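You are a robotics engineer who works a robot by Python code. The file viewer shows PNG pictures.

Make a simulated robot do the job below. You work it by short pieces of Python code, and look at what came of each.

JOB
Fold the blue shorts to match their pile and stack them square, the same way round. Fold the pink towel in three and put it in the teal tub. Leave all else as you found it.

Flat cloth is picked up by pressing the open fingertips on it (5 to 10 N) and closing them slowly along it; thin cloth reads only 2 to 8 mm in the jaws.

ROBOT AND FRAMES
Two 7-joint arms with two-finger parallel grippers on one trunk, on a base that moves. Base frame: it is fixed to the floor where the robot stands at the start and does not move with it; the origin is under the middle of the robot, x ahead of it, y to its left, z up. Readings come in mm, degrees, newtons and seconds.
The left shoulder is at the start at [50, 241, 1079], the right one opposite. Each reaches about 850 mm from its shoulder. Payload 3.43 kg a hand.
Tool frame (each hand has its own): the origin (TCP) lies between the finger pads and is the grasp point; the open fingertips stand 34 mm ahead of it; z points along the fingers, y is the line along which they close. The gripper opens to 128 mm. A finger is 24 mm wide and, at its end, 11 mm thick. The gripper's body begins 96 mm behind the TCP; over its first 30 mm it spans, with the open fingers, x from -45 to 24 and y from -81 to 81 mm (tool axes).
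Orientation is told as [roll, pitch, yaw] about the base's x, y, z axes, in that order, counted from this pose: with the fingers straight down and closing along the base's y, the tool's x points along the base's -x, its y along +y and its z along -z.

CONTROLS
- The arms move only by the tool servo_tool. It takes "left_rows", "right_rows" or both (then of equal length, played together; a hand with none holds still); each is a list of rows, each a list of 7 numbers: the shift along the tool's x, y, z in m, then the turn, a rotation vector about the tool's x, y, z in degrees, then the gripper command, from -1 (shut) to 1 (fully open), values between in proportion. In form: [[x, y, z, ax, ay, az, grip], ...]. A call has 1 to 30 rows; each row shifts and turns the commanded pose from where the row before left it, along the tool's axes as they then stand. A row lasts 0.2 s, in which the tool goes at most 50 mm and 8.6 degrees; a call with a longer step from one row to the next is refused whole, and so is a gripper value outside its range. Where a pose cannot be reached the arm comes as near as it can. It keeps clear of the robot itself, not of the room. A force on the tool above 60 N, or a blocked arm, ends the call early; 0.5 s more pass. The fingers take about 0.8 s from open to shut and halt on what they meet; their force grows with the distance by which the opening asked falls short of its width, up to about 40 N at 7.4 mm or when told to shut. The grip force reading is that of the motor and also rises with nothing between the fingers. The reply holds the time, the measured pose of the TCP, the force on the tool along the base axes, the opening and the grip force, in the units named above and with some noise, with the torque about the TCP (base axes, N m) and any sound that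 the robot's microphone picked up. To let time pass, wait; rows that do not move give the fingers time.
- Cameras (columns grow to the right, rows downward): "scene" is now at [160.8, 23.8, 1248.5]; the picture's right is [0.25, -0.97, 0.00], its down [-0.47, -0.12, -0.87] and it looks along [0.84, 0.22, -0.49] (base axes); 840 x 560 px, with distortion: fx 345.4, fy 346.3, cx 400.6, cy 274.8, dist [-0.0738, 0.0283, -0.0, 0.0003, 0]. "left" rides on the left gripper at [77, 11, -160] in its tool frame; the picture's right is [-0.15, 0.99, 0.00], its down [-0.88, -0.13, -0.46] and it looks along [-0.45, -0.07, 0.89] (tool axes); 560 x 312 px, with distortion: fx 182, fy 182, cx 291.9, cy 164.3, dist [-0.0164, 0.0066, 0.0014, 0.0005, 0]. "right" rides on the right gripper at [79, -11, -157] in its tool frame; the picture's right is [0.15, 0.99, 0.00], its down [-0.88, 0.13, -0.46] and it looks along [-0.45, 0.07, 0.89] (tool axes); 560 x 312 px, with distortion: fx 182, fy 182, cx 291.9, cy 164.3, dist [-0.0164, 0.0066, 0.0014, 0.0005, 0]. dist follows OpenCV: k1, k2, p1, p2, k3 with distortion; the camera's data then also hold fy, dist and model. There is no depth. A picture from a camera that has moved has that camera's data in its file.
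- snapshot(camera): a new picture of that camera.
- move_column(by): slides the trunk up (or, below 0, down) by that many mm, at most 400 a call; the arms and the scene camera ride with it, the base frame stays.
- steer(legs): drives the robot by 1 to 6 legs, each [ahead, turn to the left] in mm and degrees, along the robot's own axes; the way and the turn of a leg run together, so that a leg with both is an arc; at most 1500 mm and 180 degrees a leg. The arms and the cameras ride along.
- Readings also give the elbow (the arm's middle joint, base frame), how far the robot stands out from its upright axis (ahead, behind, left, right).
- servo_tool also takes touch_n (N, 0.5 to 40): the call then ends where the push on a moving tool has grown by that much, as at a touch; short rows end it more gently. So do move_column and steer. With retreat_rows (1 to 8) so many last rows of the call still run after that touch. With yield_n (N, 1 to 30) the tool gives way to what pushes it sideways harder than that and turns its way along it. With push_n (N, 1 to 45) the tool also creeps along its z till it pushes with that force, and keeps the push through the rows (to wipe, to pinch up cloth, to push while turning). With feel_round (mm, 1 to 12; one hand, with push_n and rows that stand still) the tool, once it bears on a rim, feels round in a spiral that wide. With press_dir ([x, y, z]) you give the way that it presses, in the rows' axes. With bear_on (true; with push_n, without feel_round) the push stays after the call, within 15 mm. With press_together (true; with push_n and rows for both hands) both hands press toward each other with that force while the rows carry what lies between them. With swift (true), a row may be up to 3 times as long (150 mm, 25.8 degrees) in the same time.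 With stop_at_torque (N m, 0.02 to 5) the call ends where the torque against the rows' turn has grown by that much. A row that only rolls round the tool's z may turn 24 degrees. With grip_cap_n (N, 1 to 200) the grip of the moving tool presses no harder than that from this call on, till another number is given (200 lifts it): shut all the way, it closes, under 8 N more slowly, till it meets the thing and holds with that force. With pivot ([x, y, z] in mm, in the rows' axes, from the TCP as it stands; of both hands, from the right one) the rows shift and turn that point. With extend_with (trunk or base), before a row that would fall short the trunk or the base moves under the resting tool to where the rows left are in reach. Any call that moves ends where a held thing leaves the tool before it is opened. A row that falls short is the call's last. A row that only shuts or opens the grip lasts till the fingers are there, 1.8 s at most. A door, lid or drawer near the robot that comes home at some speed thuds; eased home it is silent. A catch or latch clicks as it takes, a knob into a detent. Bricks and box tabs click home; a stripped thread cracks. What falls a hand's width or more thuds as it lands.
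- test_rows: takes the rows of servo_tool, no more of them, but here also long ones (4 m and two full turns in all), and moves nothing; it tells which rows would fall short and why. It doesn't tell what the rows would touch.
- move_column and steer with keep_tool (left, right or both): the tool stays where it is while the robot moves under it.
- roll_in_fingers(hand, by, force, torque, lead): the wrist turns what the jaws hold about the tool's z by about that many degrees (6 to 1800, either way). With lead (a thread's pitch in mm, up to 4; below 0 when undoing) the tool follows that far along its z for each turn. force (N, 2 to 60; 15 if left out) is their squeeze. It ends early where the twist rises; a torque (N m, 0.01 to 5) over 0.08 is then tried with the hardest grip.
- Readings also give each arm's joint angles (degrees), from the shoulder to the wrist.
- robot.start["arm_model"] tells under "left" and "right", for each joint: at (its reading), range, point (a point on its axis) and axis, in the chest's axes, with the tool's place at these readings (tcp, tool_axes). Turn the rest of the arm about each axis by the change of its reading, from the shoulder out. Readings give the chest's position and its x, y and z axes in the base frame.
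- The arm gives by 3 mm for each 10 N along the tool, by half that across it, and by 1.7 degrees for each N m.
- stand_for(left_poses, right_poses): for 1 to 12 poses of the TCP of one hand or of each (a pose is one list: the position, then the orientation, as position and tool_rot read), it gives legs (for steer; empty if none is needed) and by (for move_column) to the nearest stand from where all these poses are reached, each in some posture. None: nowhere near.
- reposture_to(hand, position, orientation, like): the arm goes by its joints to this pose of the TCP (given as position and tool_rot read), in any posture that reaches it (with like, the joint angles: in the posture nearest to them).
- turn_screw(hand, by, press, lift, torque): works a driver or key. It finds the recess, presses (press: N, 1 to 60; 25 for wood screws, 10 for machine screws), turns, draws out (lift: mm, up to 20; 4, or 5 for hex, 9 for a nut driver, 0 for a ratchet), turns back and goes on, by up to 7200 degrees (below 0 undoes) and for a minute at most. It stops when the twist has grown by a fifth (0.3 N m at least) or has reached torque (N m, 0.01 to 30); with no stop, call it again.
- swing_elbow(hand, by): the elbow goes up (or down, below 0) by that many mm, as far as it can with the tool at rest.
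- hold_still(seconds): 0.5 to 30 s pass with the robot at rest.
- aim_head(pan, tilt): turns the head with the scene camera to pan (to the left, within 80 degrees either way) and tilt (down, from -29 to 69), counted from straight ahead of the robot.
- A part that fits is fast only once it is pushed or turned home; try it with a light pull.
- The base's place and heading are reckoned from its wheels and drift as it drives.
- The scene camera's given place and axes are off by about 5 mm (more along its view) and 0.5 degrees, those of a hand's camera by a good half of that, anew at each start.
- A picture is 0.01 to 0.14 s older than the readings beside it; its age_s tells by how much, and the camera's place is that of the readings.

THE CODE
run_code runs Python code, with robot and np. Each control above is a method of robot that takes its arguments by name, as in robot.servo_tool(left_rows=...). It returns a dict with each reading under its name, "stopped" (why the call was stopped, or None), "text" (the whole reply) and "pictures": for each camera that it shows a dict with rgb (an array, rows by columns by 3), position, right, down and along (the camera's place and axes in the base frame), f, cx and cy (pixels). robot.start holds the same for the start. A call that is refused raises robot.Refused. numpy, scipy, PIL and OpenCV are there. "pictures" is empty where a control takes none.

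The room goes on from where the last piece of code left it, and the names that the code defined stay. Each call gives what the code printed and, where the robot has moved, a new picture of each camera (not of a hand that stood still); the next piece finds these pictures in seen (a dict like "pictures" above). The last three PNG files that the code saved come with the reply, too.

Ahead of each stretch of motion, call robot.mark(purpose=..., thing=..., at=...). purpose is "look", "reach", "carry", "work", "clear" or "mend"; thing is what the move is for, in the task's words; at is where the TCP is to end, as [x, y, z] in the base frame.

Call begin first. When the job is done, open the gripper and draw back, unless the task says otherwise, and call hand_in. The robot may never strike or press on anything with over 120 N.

Request:
begin()

```text
The code runs in /workdir/runs/start0.
t: 0.0
left_position: [385.7, 212.8, 986.4]
left_tool_rot: [0.0, 0.0, 0.1]
left_contact_force: [0.0, 0.0, 0.0]
left_moment: [0.0, 0.0, 0.0]
left_finger_gap: 127.9
left_grasp_force: 0.1
left_joint angles: [105.4, 50.8, -80.5, 113.9, 108.1, -105.2, 66.4]
left_elbow: [253.0, 469.0, 1138.0]
right_position: [479.1, -167.8, 1014.1]
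right_tool_rot: [0.0, 0.0, 0.0]
right_contact_force: [0.0, 0.0, 0.0]
right_moment: [0.0, 0.0, 0.0]
right_finger_gap: 127.9
right_grasp_force: 0.0
right_joint angles: [103.4, 33.2, -77.9, 87.7, -78.9, 109.7, -122.5]
right_elbow: [312.0, -395.0, 1146.0]
trunk travel left (down, up): [-250.0, 151.0]
robot x, y, heading: [0.4, 3.3, -0.2]
stands out: [530.0, 280.0, 530.0, 460.0]
chest position: [-0.0, -0.0, 1078.8]
chest axes: [[1.0, 0.0, 0.0], [0.0, 1.0, 0.0], [0.0, 0.0, 1.0]]
head pan, tilt: [14.7, 29.3]
at 0 s; pictures: scene, right, left
```

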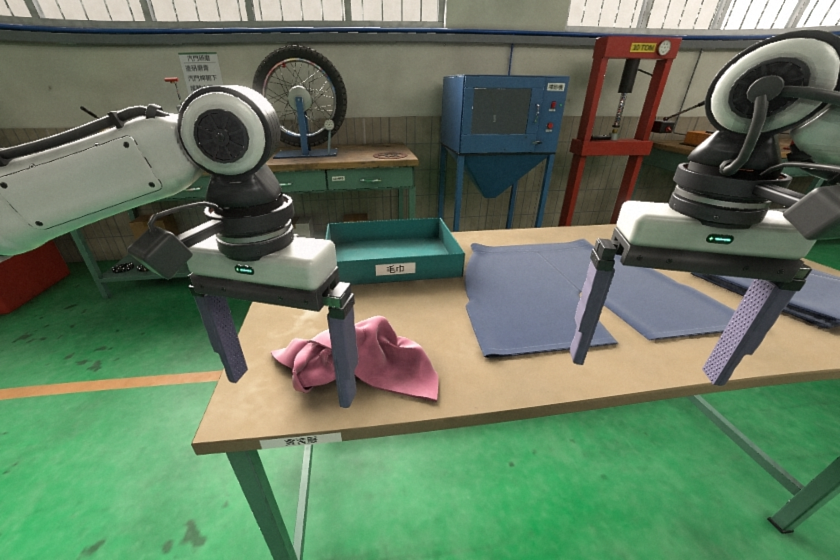

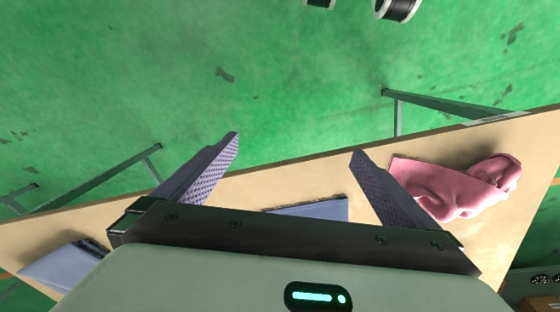

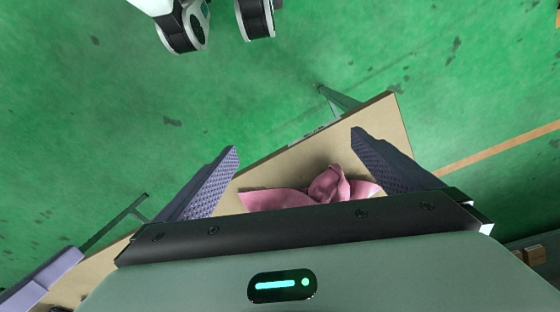

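```python
import cv2, json, os
from PIL import Image
print(robot.start.keys())
P=robot.start['pictures']
for k,v in P.items():
    print(k,{a:(b if a!='rgb' else b.shape) for a,b in v.items()})
print(robot.start['arm_model'])
print([m for m in dir(robot) if not m.startswith('_')])
Image.fromarray(P['scene']['rgb']).resize((1680,1120),Image.LANCZOS).save('s0.png')
print(os.getcwd())
```

```text
dict_keys(['stopped', 'text', 't', 'left_position', 'left_tool_rot', 'left_contact_force', 'left_moment', 'left_finger_gap', 'left_grasp_force', 'left_joint angles', 'left_elbow', 'right_position', 'right_tool_rot', 'right_contact_force', 'right_moment', 'right_finger_gap', 'right_grasp_force', 'right_joint angles', 'right_elbow', 'trunk travel left (down, up)', 'robot x, y, heading', 'stands out', 'chest position', 'chest axes', 'head pan, tilt', 'pictures', 'arm_model'])
scene {'position': array([ 160.8,   23.8, 1248.5]), 'right': array([ 0.2531, -0.9675,  0.    ]), 'down': array([-0.4734, -0.1238, -0.8721]), 'along': array([ 0.8437,  0.2207, -0.4893]), 'f': 345.4, 'cx': 400.6, 'cy': 274.8, 'fy': 346.3, 'dist': array([-0.0738,  0.0283, -0.    ,  0.0003,  0.    ]), 'model': 'radial', 'age_s': 0.026, 'rgb': (560, 840, 3)}
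right {'position': array([ 400.2, -178.7, 1171.3]), 'right': array([-0.1453,  0.9894,  0.001 ]), 'down': array([0.8807, 0.1288, 0.4558]), 'along': array([ 0.4508,  0.0671, -0.8901]), 'f': 182.0, 'cx': 291.9, 'cy': 164.3, 'fy': 182.0, 'dist': array([-0.0164,  0.0066,  0.0014,  0.0005,  0.    ]), 'model': 'radial', 'age_s': 0.03, 'rgb': (312, 560, 3)}
left {'position': array([ 307.8,  224. , 1147.2]), 'right': array([ 1.465e-01,  9.893e-01, -5.000e-04]), 'down': array([ 0.8807, -0.1302,  0.4552]), 'along': array([ 0.4503, -0.0672, -0.8904]), 'f': 182.0, 'cx': 291.9, 'cy': 164.3, 'fy': 182.0, 'dist': array([-0.0164,  0.0066,  0.0014,  0.0005,  0.    ]), 'model': 'radial', 'age_s': 0.036, 'rgb': (312, 560, 3)}
{'left': {'at': [105.35, 50.8, -80.55, 113.89, 108.08, -105.19, 66.39], 'range': [[-66.0, 170.0], [-23.0, 147.0], [-147.0, 147.0], [2.0, 144.0], [-164.0, 164.0], [-115.0, 115.0], [-172.0, 172.0]], 'point': [[50.0, 176.8, 0.0], [50.0, 241.2, 0.0], [106.7, 313.2, 15.6], [252.8, 468.9, 59.1], [306.8, 393.2, 90.2], [385.8, 212.9, 143.7], [385.8, 212.9, 88.7]], 'axis': [[0.0, -1.0, 0.0], [-0.2648, 0.0, 0.9643], [-0.6095, -0.7749, -0.1673], [0.3839, -0.1038, -0.9175], [-0.3875, 0.8839, -0.2621], [-0.9159, -0.4014, 0.0004], [0.0003, 0.0002, 1.0]], 'slides': [False, False, False, False, False, False, False], 'tcp': [385.7, 212.8, -92.3], 'tool_axes': [[-1.0, -0.0009, 0.0003], [-0.0009, 1.0, -0.0002], [-0.0003, -0.0002, -1.0]]}, 'right': {'at': [103.43, 33.21, -77.86, 87.66, -78.95, 109.66, -122.47], 'range': [[-66.0, 170.0], [-23.0, 147.0], [-147.0, 147.0], [2.0, 144.0], [-164.0, 164.0], [-115.0, 115.0], [-172.0, 172.0]], 'point': [[50.0, -176.7, 0.0], [50.0, -241.1, 0.0], [125.7, -292.1, 18.1], [311.7, -394.6, 66.8], [376.1, -329.9, 102.7], [479.1, -167.7, 171.4], [479.1, -167.7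, 116.4]], 'axis': [[0.0, -1.0, 0.0], [0.2322, 0.0, -0.9727], [0.8138, -0.5477, 0.1943], [-0.339, -0.1759, 0.9242], [0.5049, 0.7949, 0.3365], [-0.8441, 0.5362, -0.0001], [0.0001, -0.0001, -1.0]], 'slides': [False, False, False, False, False, False, False], 'tcp': [479.1, -167.8, -64.6], 'tool_axes': [[-1.0, -0.0007, -0.0001], [-0.0007, 1.0, -0.0001], [0.0001, -0.0001, -1.0]]}}
['Refused', 'start']
/workdir/runs/start0
at 0 s; pictures: s0.png
```

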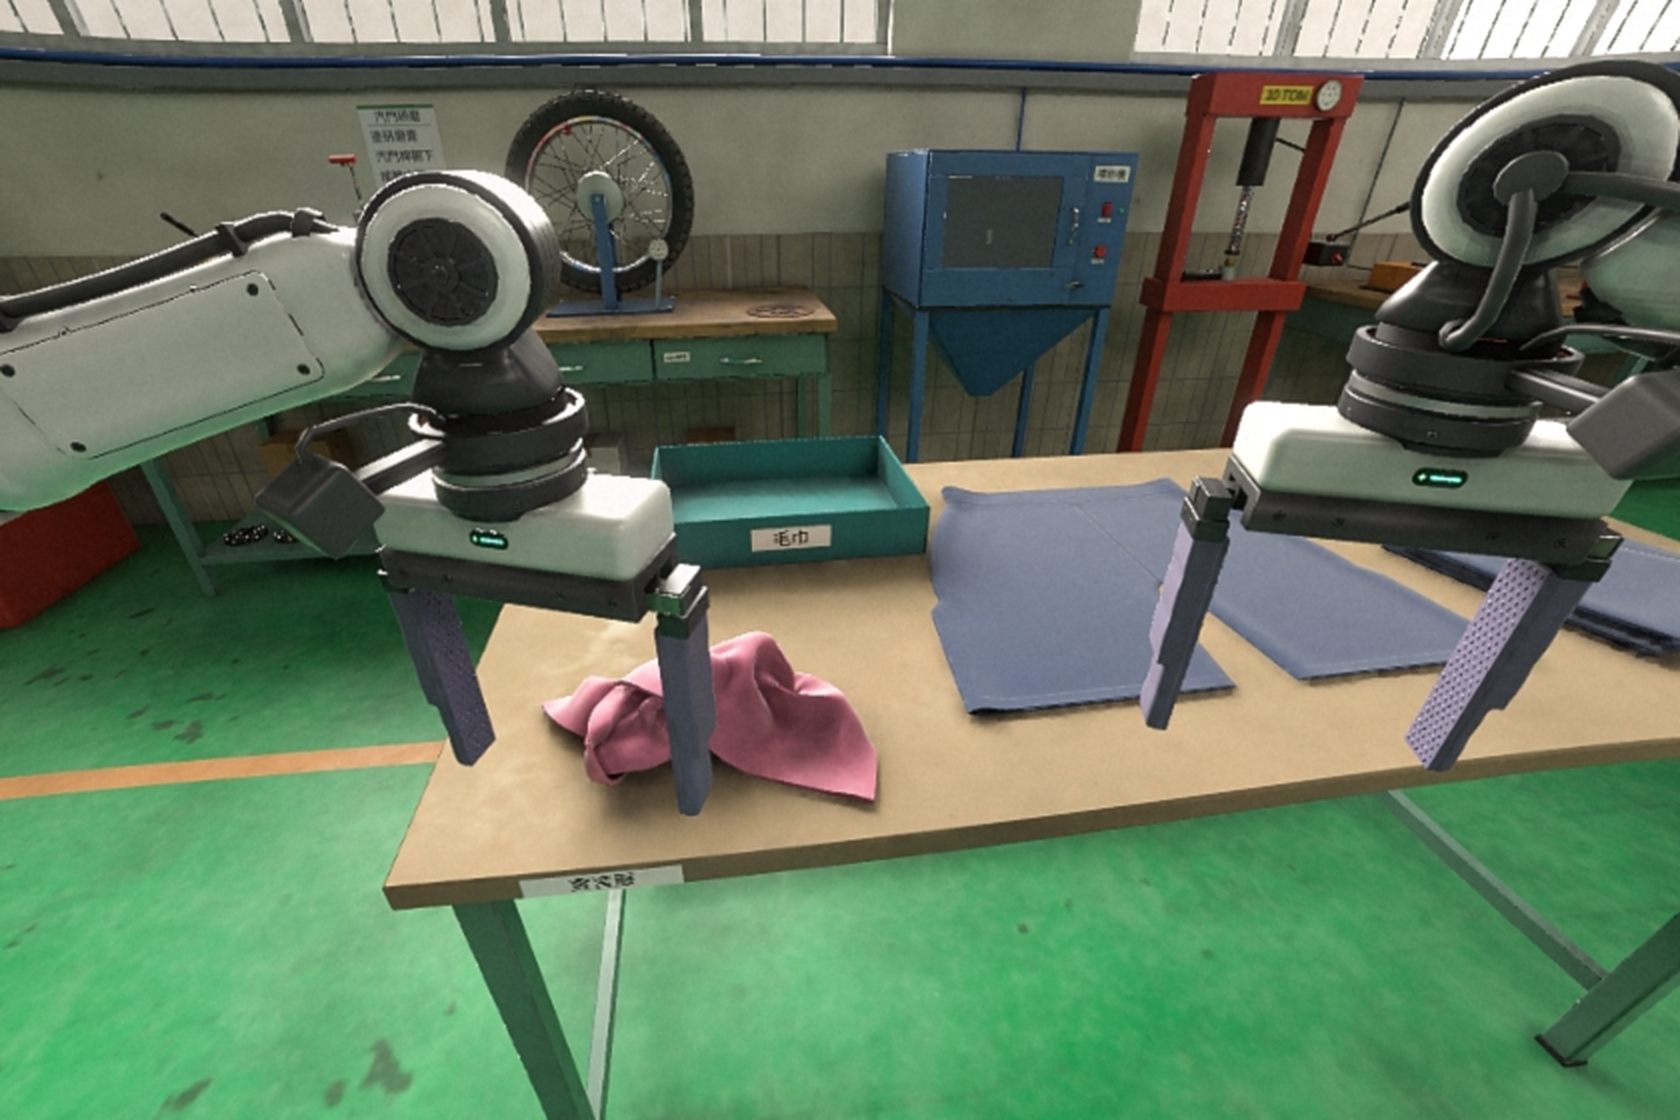

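```python
from scipy.spatial.transform import Rotation as Rot
def Kmat(c): return np.array([[c['f'],0,c['cx']],[0,c.get('fy',c['f']),c['cy']],[0,0,1.]])
def ray(c,uv):
    p=cv2.undistortPointsIter(np.array(uv,float).reshape(-1,1,2),Kmat(c),np.array(c['dist'],float),None,None,(cv2.TERM_CRITERIA_COUNT|cv2.TERM_CRITERIA_EPS,50,1e-9)).reshape(-1,2)
    d=p[:,0:1]*c['right']+p[:,1:2]*c['down']+c['along']
    return d/np.linalg.norm(d,axis=1,keepdims=True)
def onz(c,uv,z):
    d=ray(c,uv); t=(z-c['position'][2])/d[:,2]
    r=c['position']+d*t[:,None]
    return r[0] if np.ndim(uv)==1 else r
def proj(c,X):
    X=np.array(X,float).reshape(-1,3)-c['position']
    Xc=np.stack([X@c['right'],X@c['down'],X@c['along']],1)
    x=Xc[:,0]/Xc[:,2];y=Xc[:,1]/Xc[:,2]
    k1,k2,p1,p2,k3=c['dist'];r2=x*x+y*y
    s=1+k1*r2+k2*r2**2+k3*r2**3
    xd=x*s+2*p1*x*y+p2*(r2+2*x*x);yd=y*s+p1*(r2+2*y*y)+2*p2*x*y
    o=np.stack([c['f']*xd+c['cx'],c.get('fy',c['f'])*yd+c['cy']],1)
    o[Xc[:,2]<=0]=-1e4
    return o
def tri(*obs):
    A=np.zeros((3,3));b=np.zeros(3);L=[]
    for c,uv in obs:
        d=ray(c,uv)[0];M=np.eye(3)-np.outer(d,d);A+=M;b+=M@c['position'];L.append((M,c['position']))
    X=np.linalg.solve(A,b)
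    return X.round(1),[round(float(np.linalg.norm(M@(X-p))),1) for M,p in L]
def crop(c,box,s,name,grid=20):
    x0,y0,x1,y1=box
    im=Image.fromarray(c['rgb']).crop(box).resize(((x1-x0)*s,(y1-y0)*s),Image.BICUBIC)
    a=np.array(im).copy()
    if grid:
        for x in range((x0//grid+1)*grid,x1,grid):
            X=int((x-x0+.5)*s);cv2.line(a,(X,0),(X,8),(255,255,0),1);cv2.putText(a,str(x),(X-12,20),0,0.4,(255,255,0),1)
        for y in range((y0//grid+1)*grid,y1,grid):
            Y=int((y-y0+.5)*s);cv2.line(a,(0,Y),(8,Y),(255,255,0),1);cv2.putText(a,str(y),(10,Y+4),0,0.4,(255,255,0),1)
    Image.fromarray(a).save(name)
S0,L0,R0=P['scene'],P['left'],P['right']
print(tri((S0,(192.5,443.5)),(L0,(393,91))))
print(tri((S0,(437.5,399.5)),(L0,(238,192)),(R0,(392,157))))
print(tri((S0,(486,356)),(R0,(348,197))))
crop(S0,(180,280,480,470),5,'a.png');crop(L0,(200,60,460,230),5,'b.png');crop(R0,(0,90,560,312),3,'c.png')
```

```text
(array([366. , 386.4, 813.2]), [6.2, 6.2])
(array([535. ,  64.2, 809.2]), [5.2, 4.2, 1.2])
(array([644.7,  -7.2, 823.4]), [1.5, 1.5])
at 0 s; pictures: a.png, b.png, c.png
```

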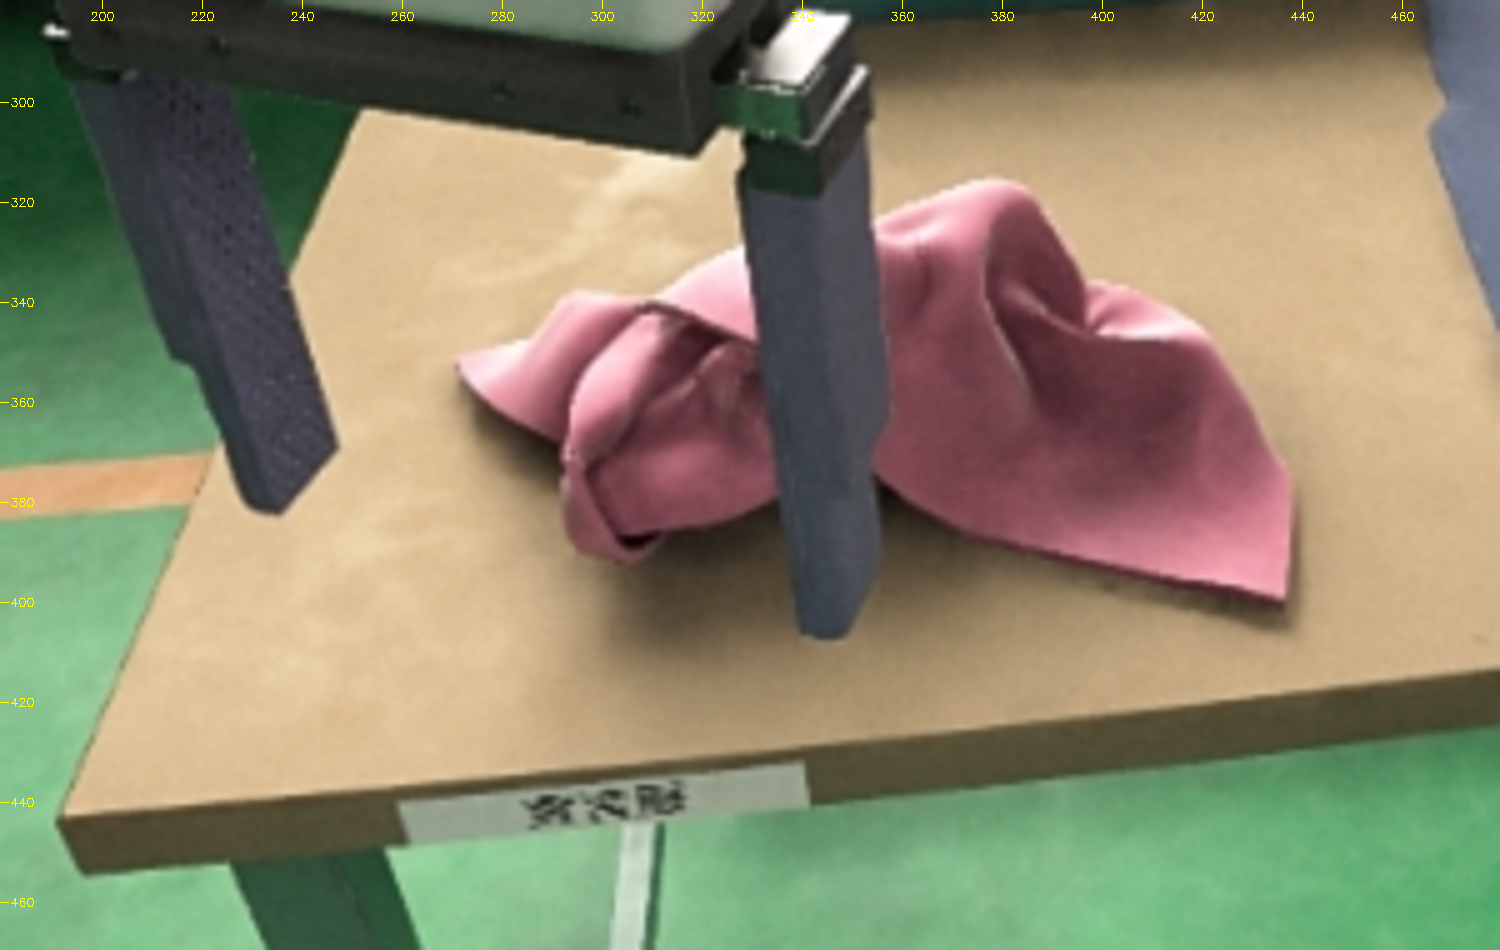

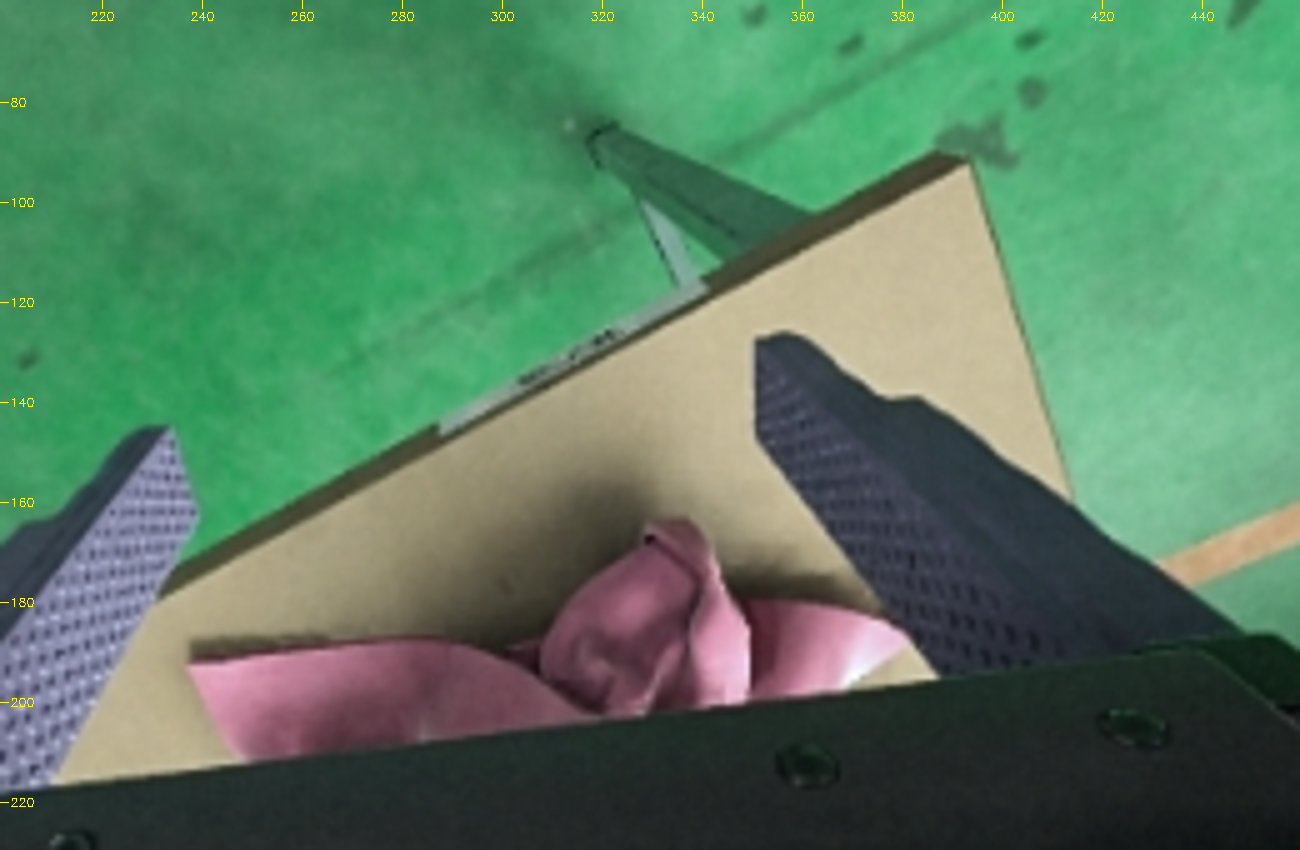

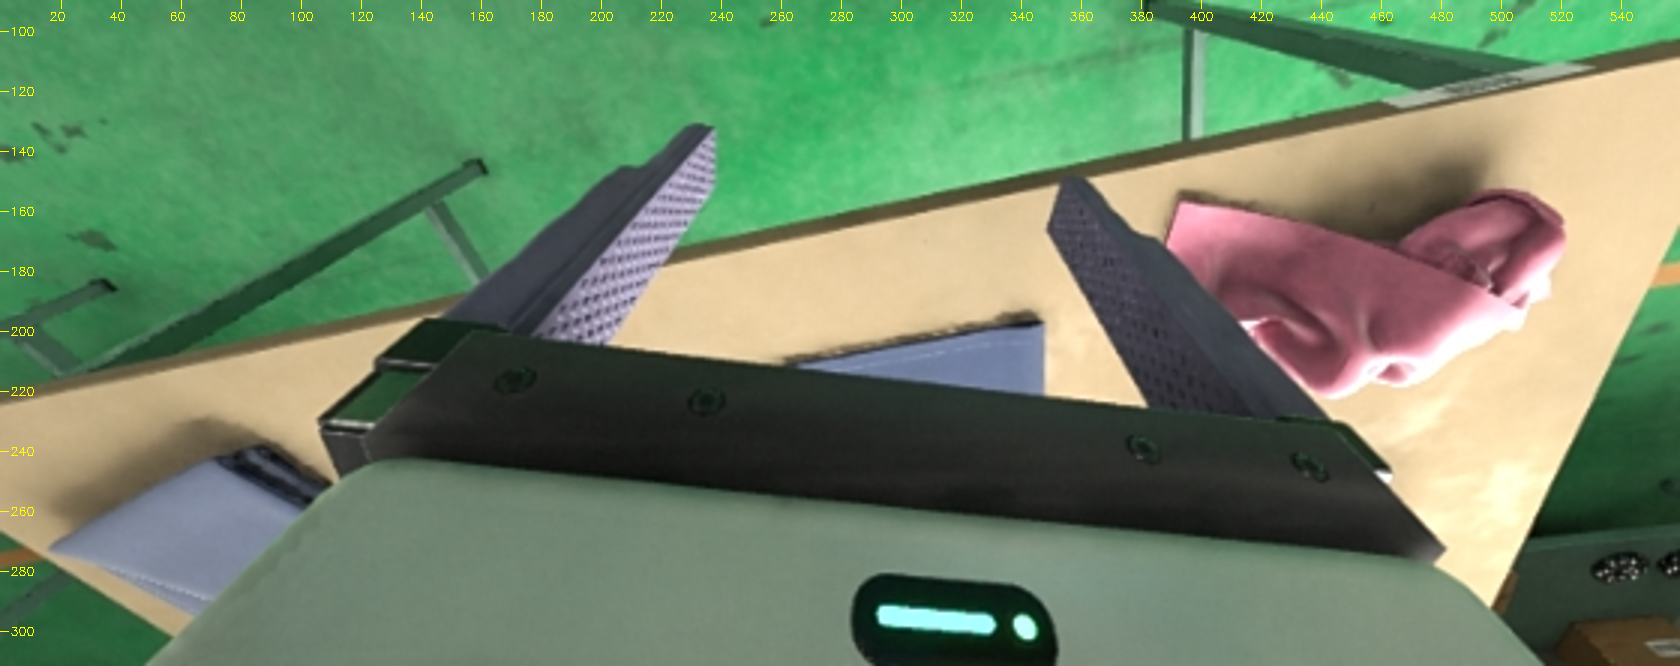

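```python
ZT=808.
def ortho(c,xr,yr,z=None,s=1.0,name=None,grid=100,fr=None):
    # picture: up = +x, left = +y ; fr=(origin xy, angle deg) for a turned frame
    z=ZT if z is None else z
    xs=np.arange(xr[1],xr[0],-1/s);ys=np.arange(yr[1],yr[0],-1/s)
    X,Y=np.meshgrid(xs,ys,indexing='ij')
    if fr is not None:
        a=np.radians(fr[1]);X,Y=fr[0][0]+np.cos(a)*X-np.sin(a)*Y,fr[0][1]+np.sin(a)*X+np.cos(a)*Y
    uv=proj(c,np.stack([X.ravel(),Y.ravel(),np.full(X.size,z)],1)).reshape(X.shape+(2,)).astype(np.float32)
    im=cv2.remap(c['rgb'],uv[...,0],uv[...,1],cv2.INTER_CUBIC)
    if grid:
        ov=im.copy()
        for x in range(int(np.ceil(xr[0]/grid))*grid,int(xr[1]),grid):
            r=int(round((xr[1]-x)*s));cv2.line(ov,(0,r),(im.shape[1],r),(255,255,255),1);cv2.putText(im,str(x),(2,r-2),0,0.45,(255,255,0),1);cv2.putText(ov,str(x),(2,r-2),0,0.45,(255,255,0),1)
        for y in range(int(np.ceil(yr[0]/grid))*grid,int(yr[1]),grid):
            q=int(round((yr[1]-y)*s));cv2.line(ov,(q,0),(q,im.shape[0]),(255,255,255),1);cv2.putText(im,str(y),(q+2,12),0,0.45,(255,255,0),1);cv2.putText(ov,str(y),(q+2,12),0,0.45,(255,255,0),1)
        im=cv2.addWeighted(im,0.7,ov,0.3,0)
    if name: Image.fromarray(im).save(name)
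    return im
robot.mark(purpose="look",thing="blue shorts and their pile",at=[479,-168,1014])
r=robot.aim_head(pan=-22,tilt=32)
print(r['text'])
S1=r['pictures'].get('scene') or robot.snapshot(camera='scene')['pictures']['scene']
ortho(S0,(300,1500),(-1100,600),name='a.png',s=0.9)
ortho(S1,(300,1500),(-1100,600),name='b.png',s=0.9)
Image.fromarray(S1['rgb']).resize((1680,1120),Image.LANCZOS).save('c.png')
```

```text
t: 1.4
left_position: [385.7, 212.8, 986.4]
left_tool_rot: [0.0, 0.0, 0.1]
left_contact_force: [0.0, 0.1, 0.0]
left_moment: [0.01, -0.03, 0.05]
left_finger_gap: 127.9
left_grasp_force: 0.1
left_joint angles: [105.4, 50.8, -80.6, 113.9, 108.1, -105.2, 66.4]
left_elbow: [253.0, 469.0, 1138.0]
right_position: [479.1, -167.7, 1014.1]
right_tool_rot: [0.0, 0.0, 0.0]
right_contact_force: [0.2, 0.6, -0.1]
right_moment: [-0.04, 0.01, -0.02]
right_finger_gap: 127.9
right_grasp_force: 0.0
right_joint angles: [103.4, 33.2, -77.9, 87.7, -78.9, 109.7, -122.5]
right_elbow: [312.0, -395.0, 1146.0]
trunk travel left (down, up): [-250.0, 151.0]
robot x, y, heading: [0.4, 3.3, -0.2]
stands out: [530.0, 280.0, 530.0, 460.0]
chest position: [-0.0, -0.0, 1078.8]
chest axes: [[1.0, 0.0, 0.0], [0.0, 1.0, 0.0], [0.0, 0.0, 1.0]]
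head pan, tilt: [-21.9, 32.1]
at 1 s; pictures: scene, a.png, b.png, c.png
```

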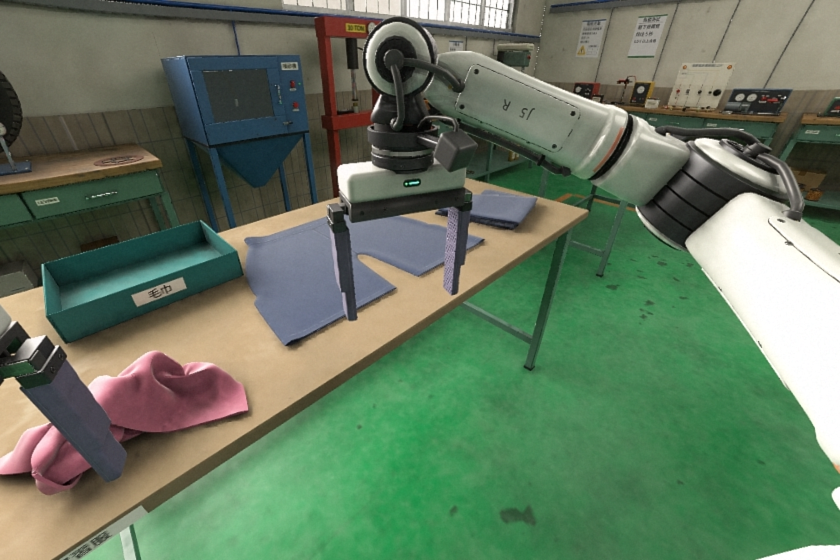

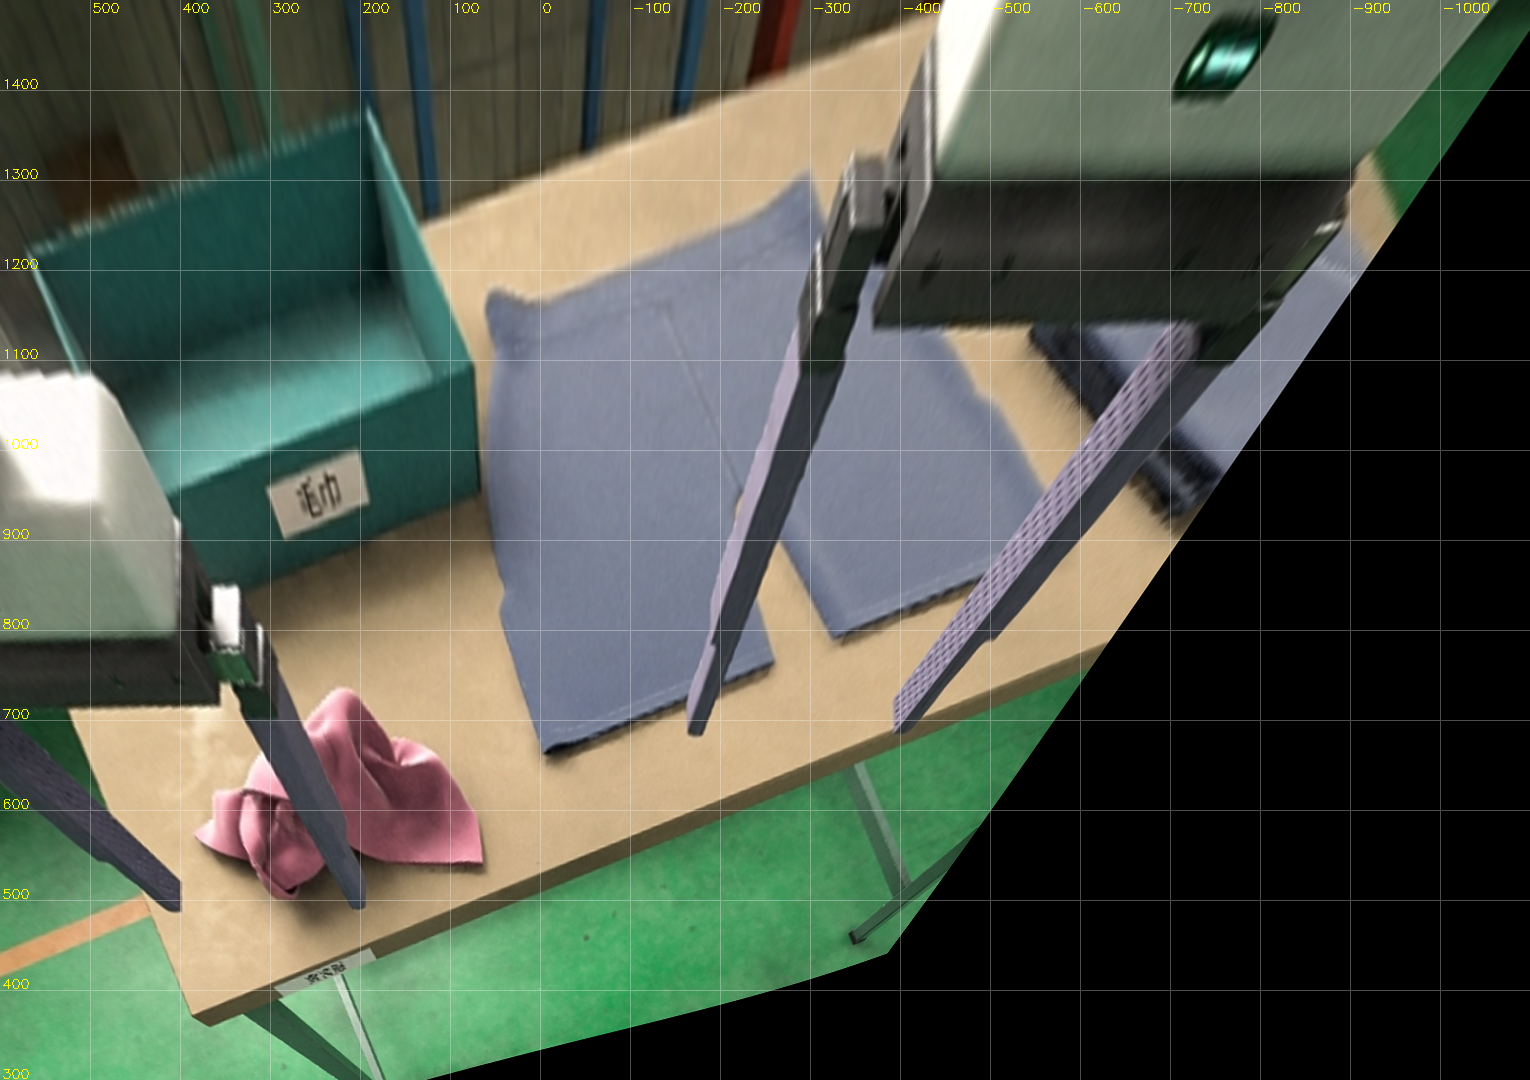

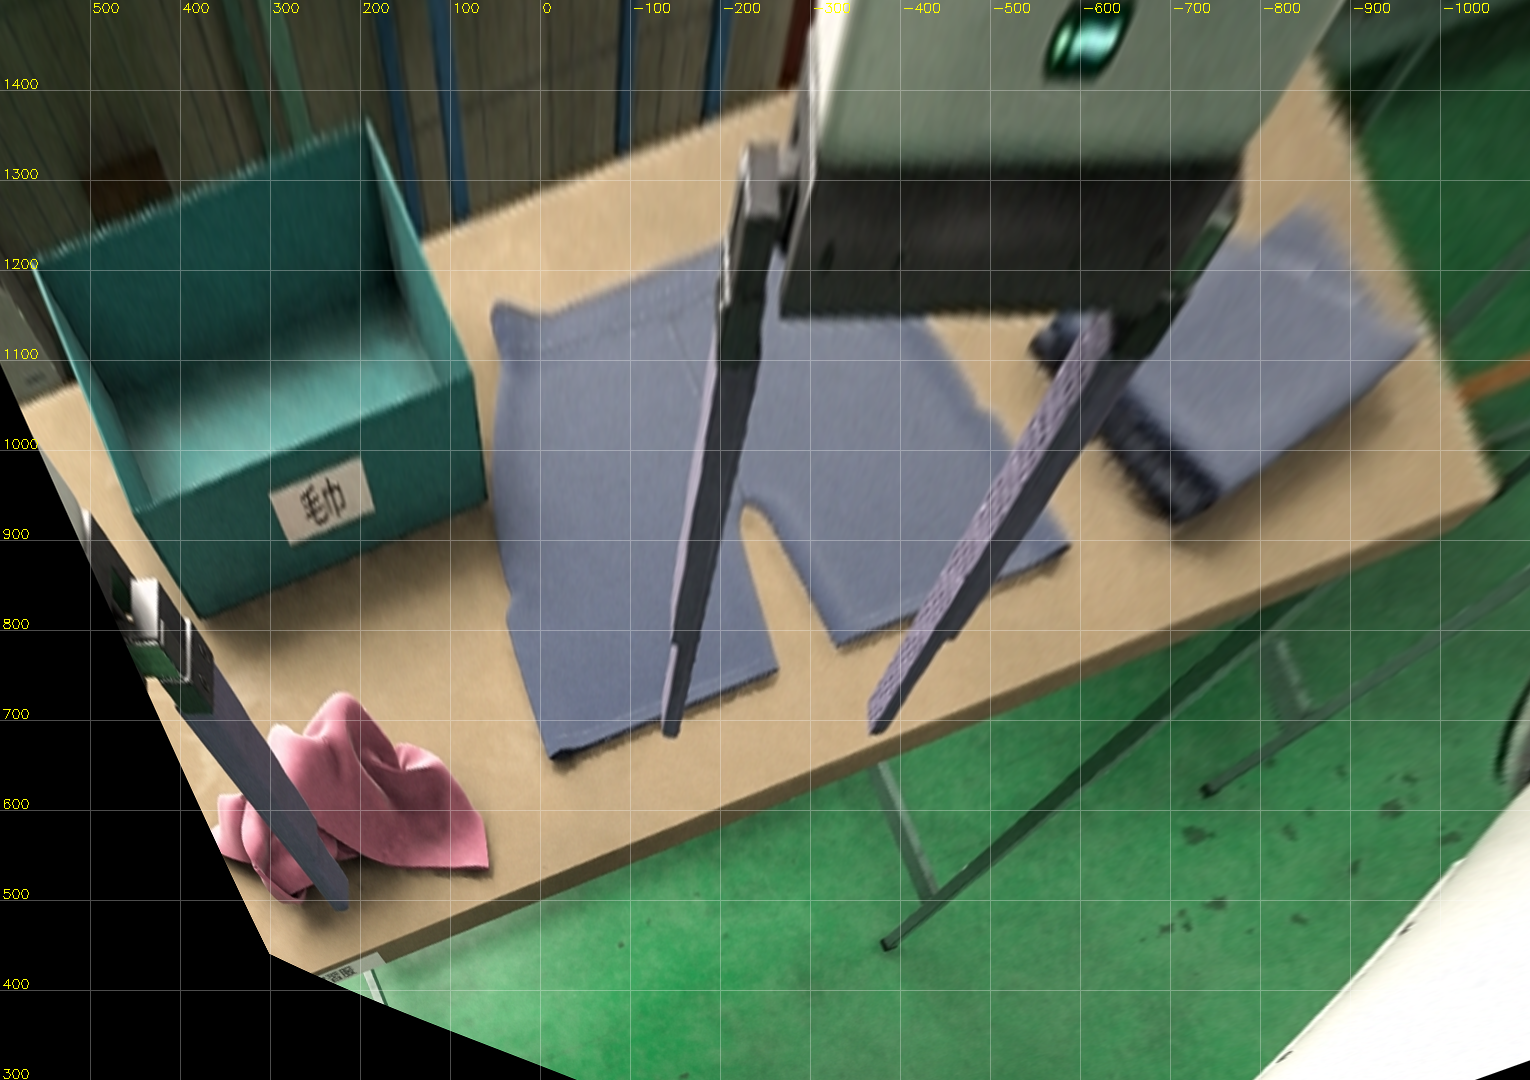

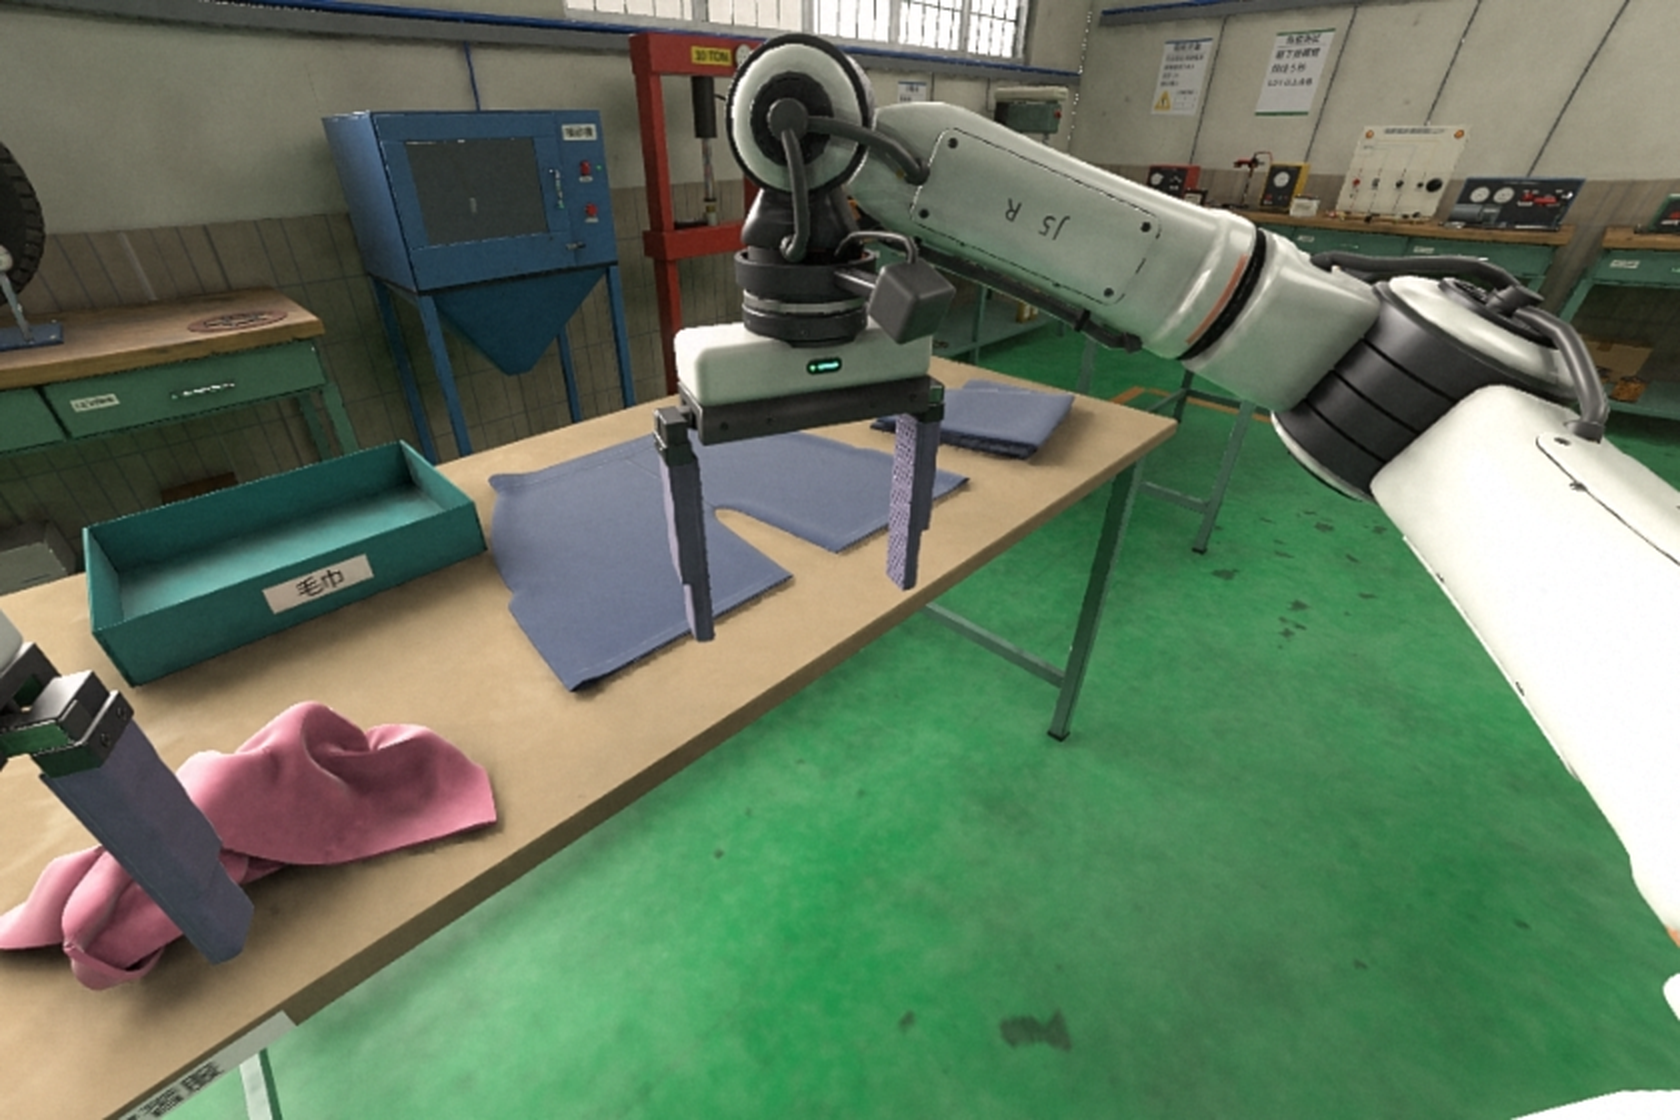

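```python
e=[onz(S0,(192.0,443.0),ZT),onz(S0,(480,412.5),ZT),onz(S0,(839,368),ZT),onz(S1,(588,211),ZT),onz(S1,(300,396),ZT)]
e=np.array(e);print(e.round(0))
k=np.polyfit(e[:,1],e[:,0],1);TH=np.degrees(np.arctan(-k[0]));print(k,TH)
O=np.array([np.polyval(k,e[0,1]),e[0,1]])
def T2B(p):
    a=np.radians(TH);p=np.array(p,float);q=p.copy()
    q[...,0]=O[0]+np.cos(a)*p[...,0]-np.sin(a)*p[...,1];q[...,1]=O[1]+np.sin(a)*p[...,0]+np.cos(a)*p[...,1];return q
def B2T(p):
    a=np.radians(TH);p=np.array(p,float);q=p.copy();dx=p[...,0]-O[0];dy=p[...,1]-O[1]
    q[...,0]=np.cos(a)*dx+np.sin(a)*dy;q[...,1]=-np.sin(a)*dx+np.cos(a)*dy;return q
ortho(S1,(-100,850),(-1650,50),fr=(O,TH),name='a.png',s=0.95)
def legs_end(st,legs):
    x,y,h=st
    for d,t in legs:
        if abs(t)<1e-6: x+=d*np.cos(np.radians(h));y+=d*np.sin(np.radians(h))
        else:
            Rr=d/np.radians(t);x+=Rr*(np.sin(np.radians(h+t))-np.sin(np.radians(h)));y-=Rr*(np.cos(np.radians(h+t))-np.cos(np.radians(h)));h+=t
    return x,y,h
st=r['robot x, y, heading']
for u in (350,450,500,550,600,650):
  for lean in (0,30):
    try:
        q=robot.stand_for(left_poses=[list(T2B([u,-620,842]))+[0,-lean,TH]],right_poses=[list(T2B([u,-950,842]))+[0,-lean,TH]])
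        if u==350 and lean==0: print(q)
        if q.get('legs') is not None:
            x,y,h=legs_end(st,q['legs']);print(u,lean,q['legs'],q['by'],B2T([x,y]).round(0),round(h-TH,1))
        else: print(u,lean,q['text'])
    except Exception as ex: print(u,lean,'ERR',ex)
```

```text
[[  373.   387.   808.]
 [  533.    -5.   808.]
 [  788.  -632.   808.]
 [  946. -1054.   808.]
 [  534.   -20.   808.]]
[-3.99852306e-01  5.29023389e+02] 21.79411409059712
{'stopped': None, 'text': 'legs: [[0.0, -26.6], [503.1, 0.0], [0.0, 41.6]]\nby: 0.0', 'legs': [[0.0, -26.6], [503.1, 0.0], [0.0, 41.6]], 'by': 0.0, 'pictures': {}}
350 0 [[0.0, -26.6], [503.1, 0.0], [0.0, 41.6]] 0.0 [-157. -594.] -7.0
350 30 [[0.0, -33.7], [540.8, 0.0], [0.0, 33.7]] 0.0 [-185. -664.] -22.0
450 0 legs: None
by: None
450 30 [[0.0, -26.6], [503.1, 0.0], [0.0, 41.6]] 0.0 [-157. -594.] -7.0
500 0 legs: None
by: None
500 30 [[0.0, -40.6], [691.5, 0.0], [0.0, 55.6]] 0.0 [-171. -831.] -7.0
550 0 legs: None
by: None
550 30 [[0.0, -26.6], [503.1, 0.0], [0.0, 41.6]] 0.0 [-157. -594.] -7.0
600 0 legs: None
by: None
600 30 legs: None
by: None
650 0 legs: None
by: None
650 30 legs: None
by: None
at 1 s; pictures: scene, a.png
```

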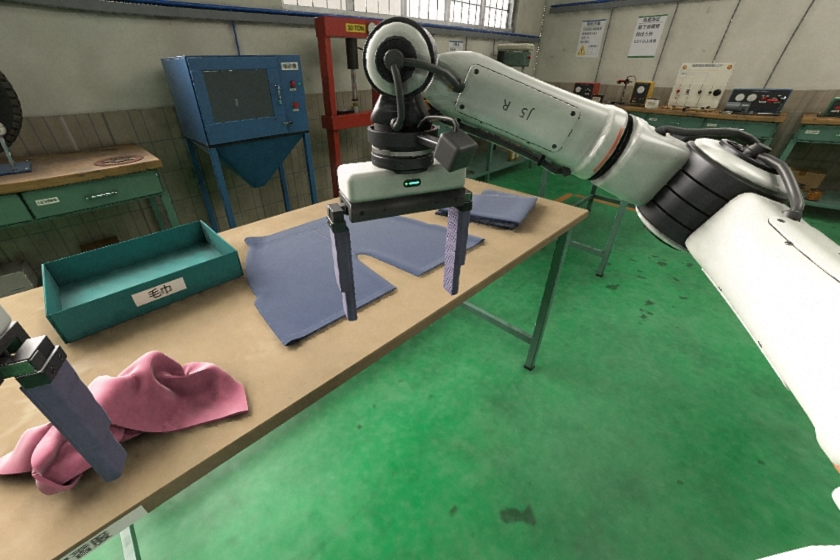

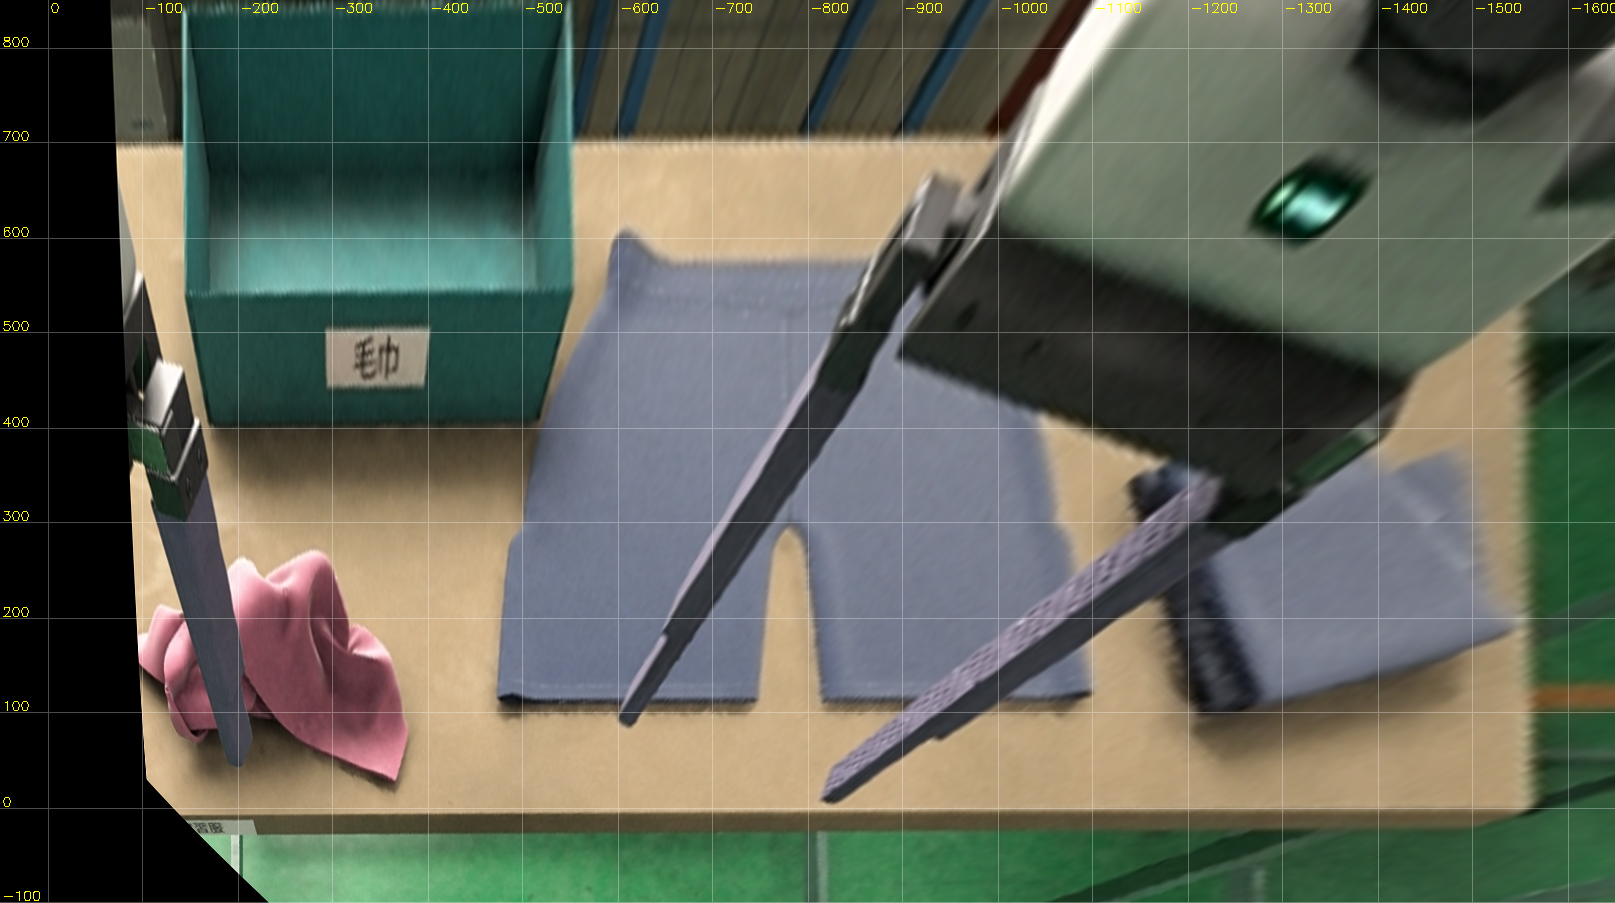

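```python
import time
res=set();t0=time.time()
for v in (-700,-760,-830):
  for u in (470,500,530,560,590):
    for hand in ('left','right'):
        q=robot.stand_for(**{hand+'_poses':[list(T2B([u,v,842]))+[0,0,TH]]})
        if q.get('legs') is not None:
            x,y,h=legs_end(st,q['legs']);p=B2T([x,y]);res.add((hand,u,round(p[0]),round(p[1]),round(h-TH),q['by']))
for a in sorted(res):print(a)
print(time.time()-t0)
crop(S1,(420,170,560,245),10,'a.png');crop(R0,(0,215,130,300),10,'b.png');crop(L0,(100,0,330,70),6,'c.png')
```

```text
('left', 470, -241, -803, -52, 0.0)
('left', 470, -226, -566, -82, 0.0)
('left', 470, -213, -733, -82, 0.0)
('left', 500, -226, -566, -82, 0.0)
('left', 500, -213, -733, -82, 0.0)
('left', 530, -185, -664, -82, -100.0)
('left', 560, -185, -664, -82, -100.0)
('left', 590, -185, -664, -82, -100.0)
('right', 470, -226, -566, 38, 0.0)
('right', 500, -226, -566, 68, 0.0)
('right', 500, -213, -733, 68, -100.0)
('right', 530, -226, -566, 68, 0.0)
('right', 530, -213, -733, 68, -100.0)
('right', 560, -213, -733, 68, -100.0)
('right', 560, -198, -496, 68, -100.0)
('right', 590, -213, -733, 68, -100.0)
('right', 590, -198, -496, 68, -100.0)
14.872614622116089
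at 1 s; pictures: scene, a.png, b.png, c.png
```

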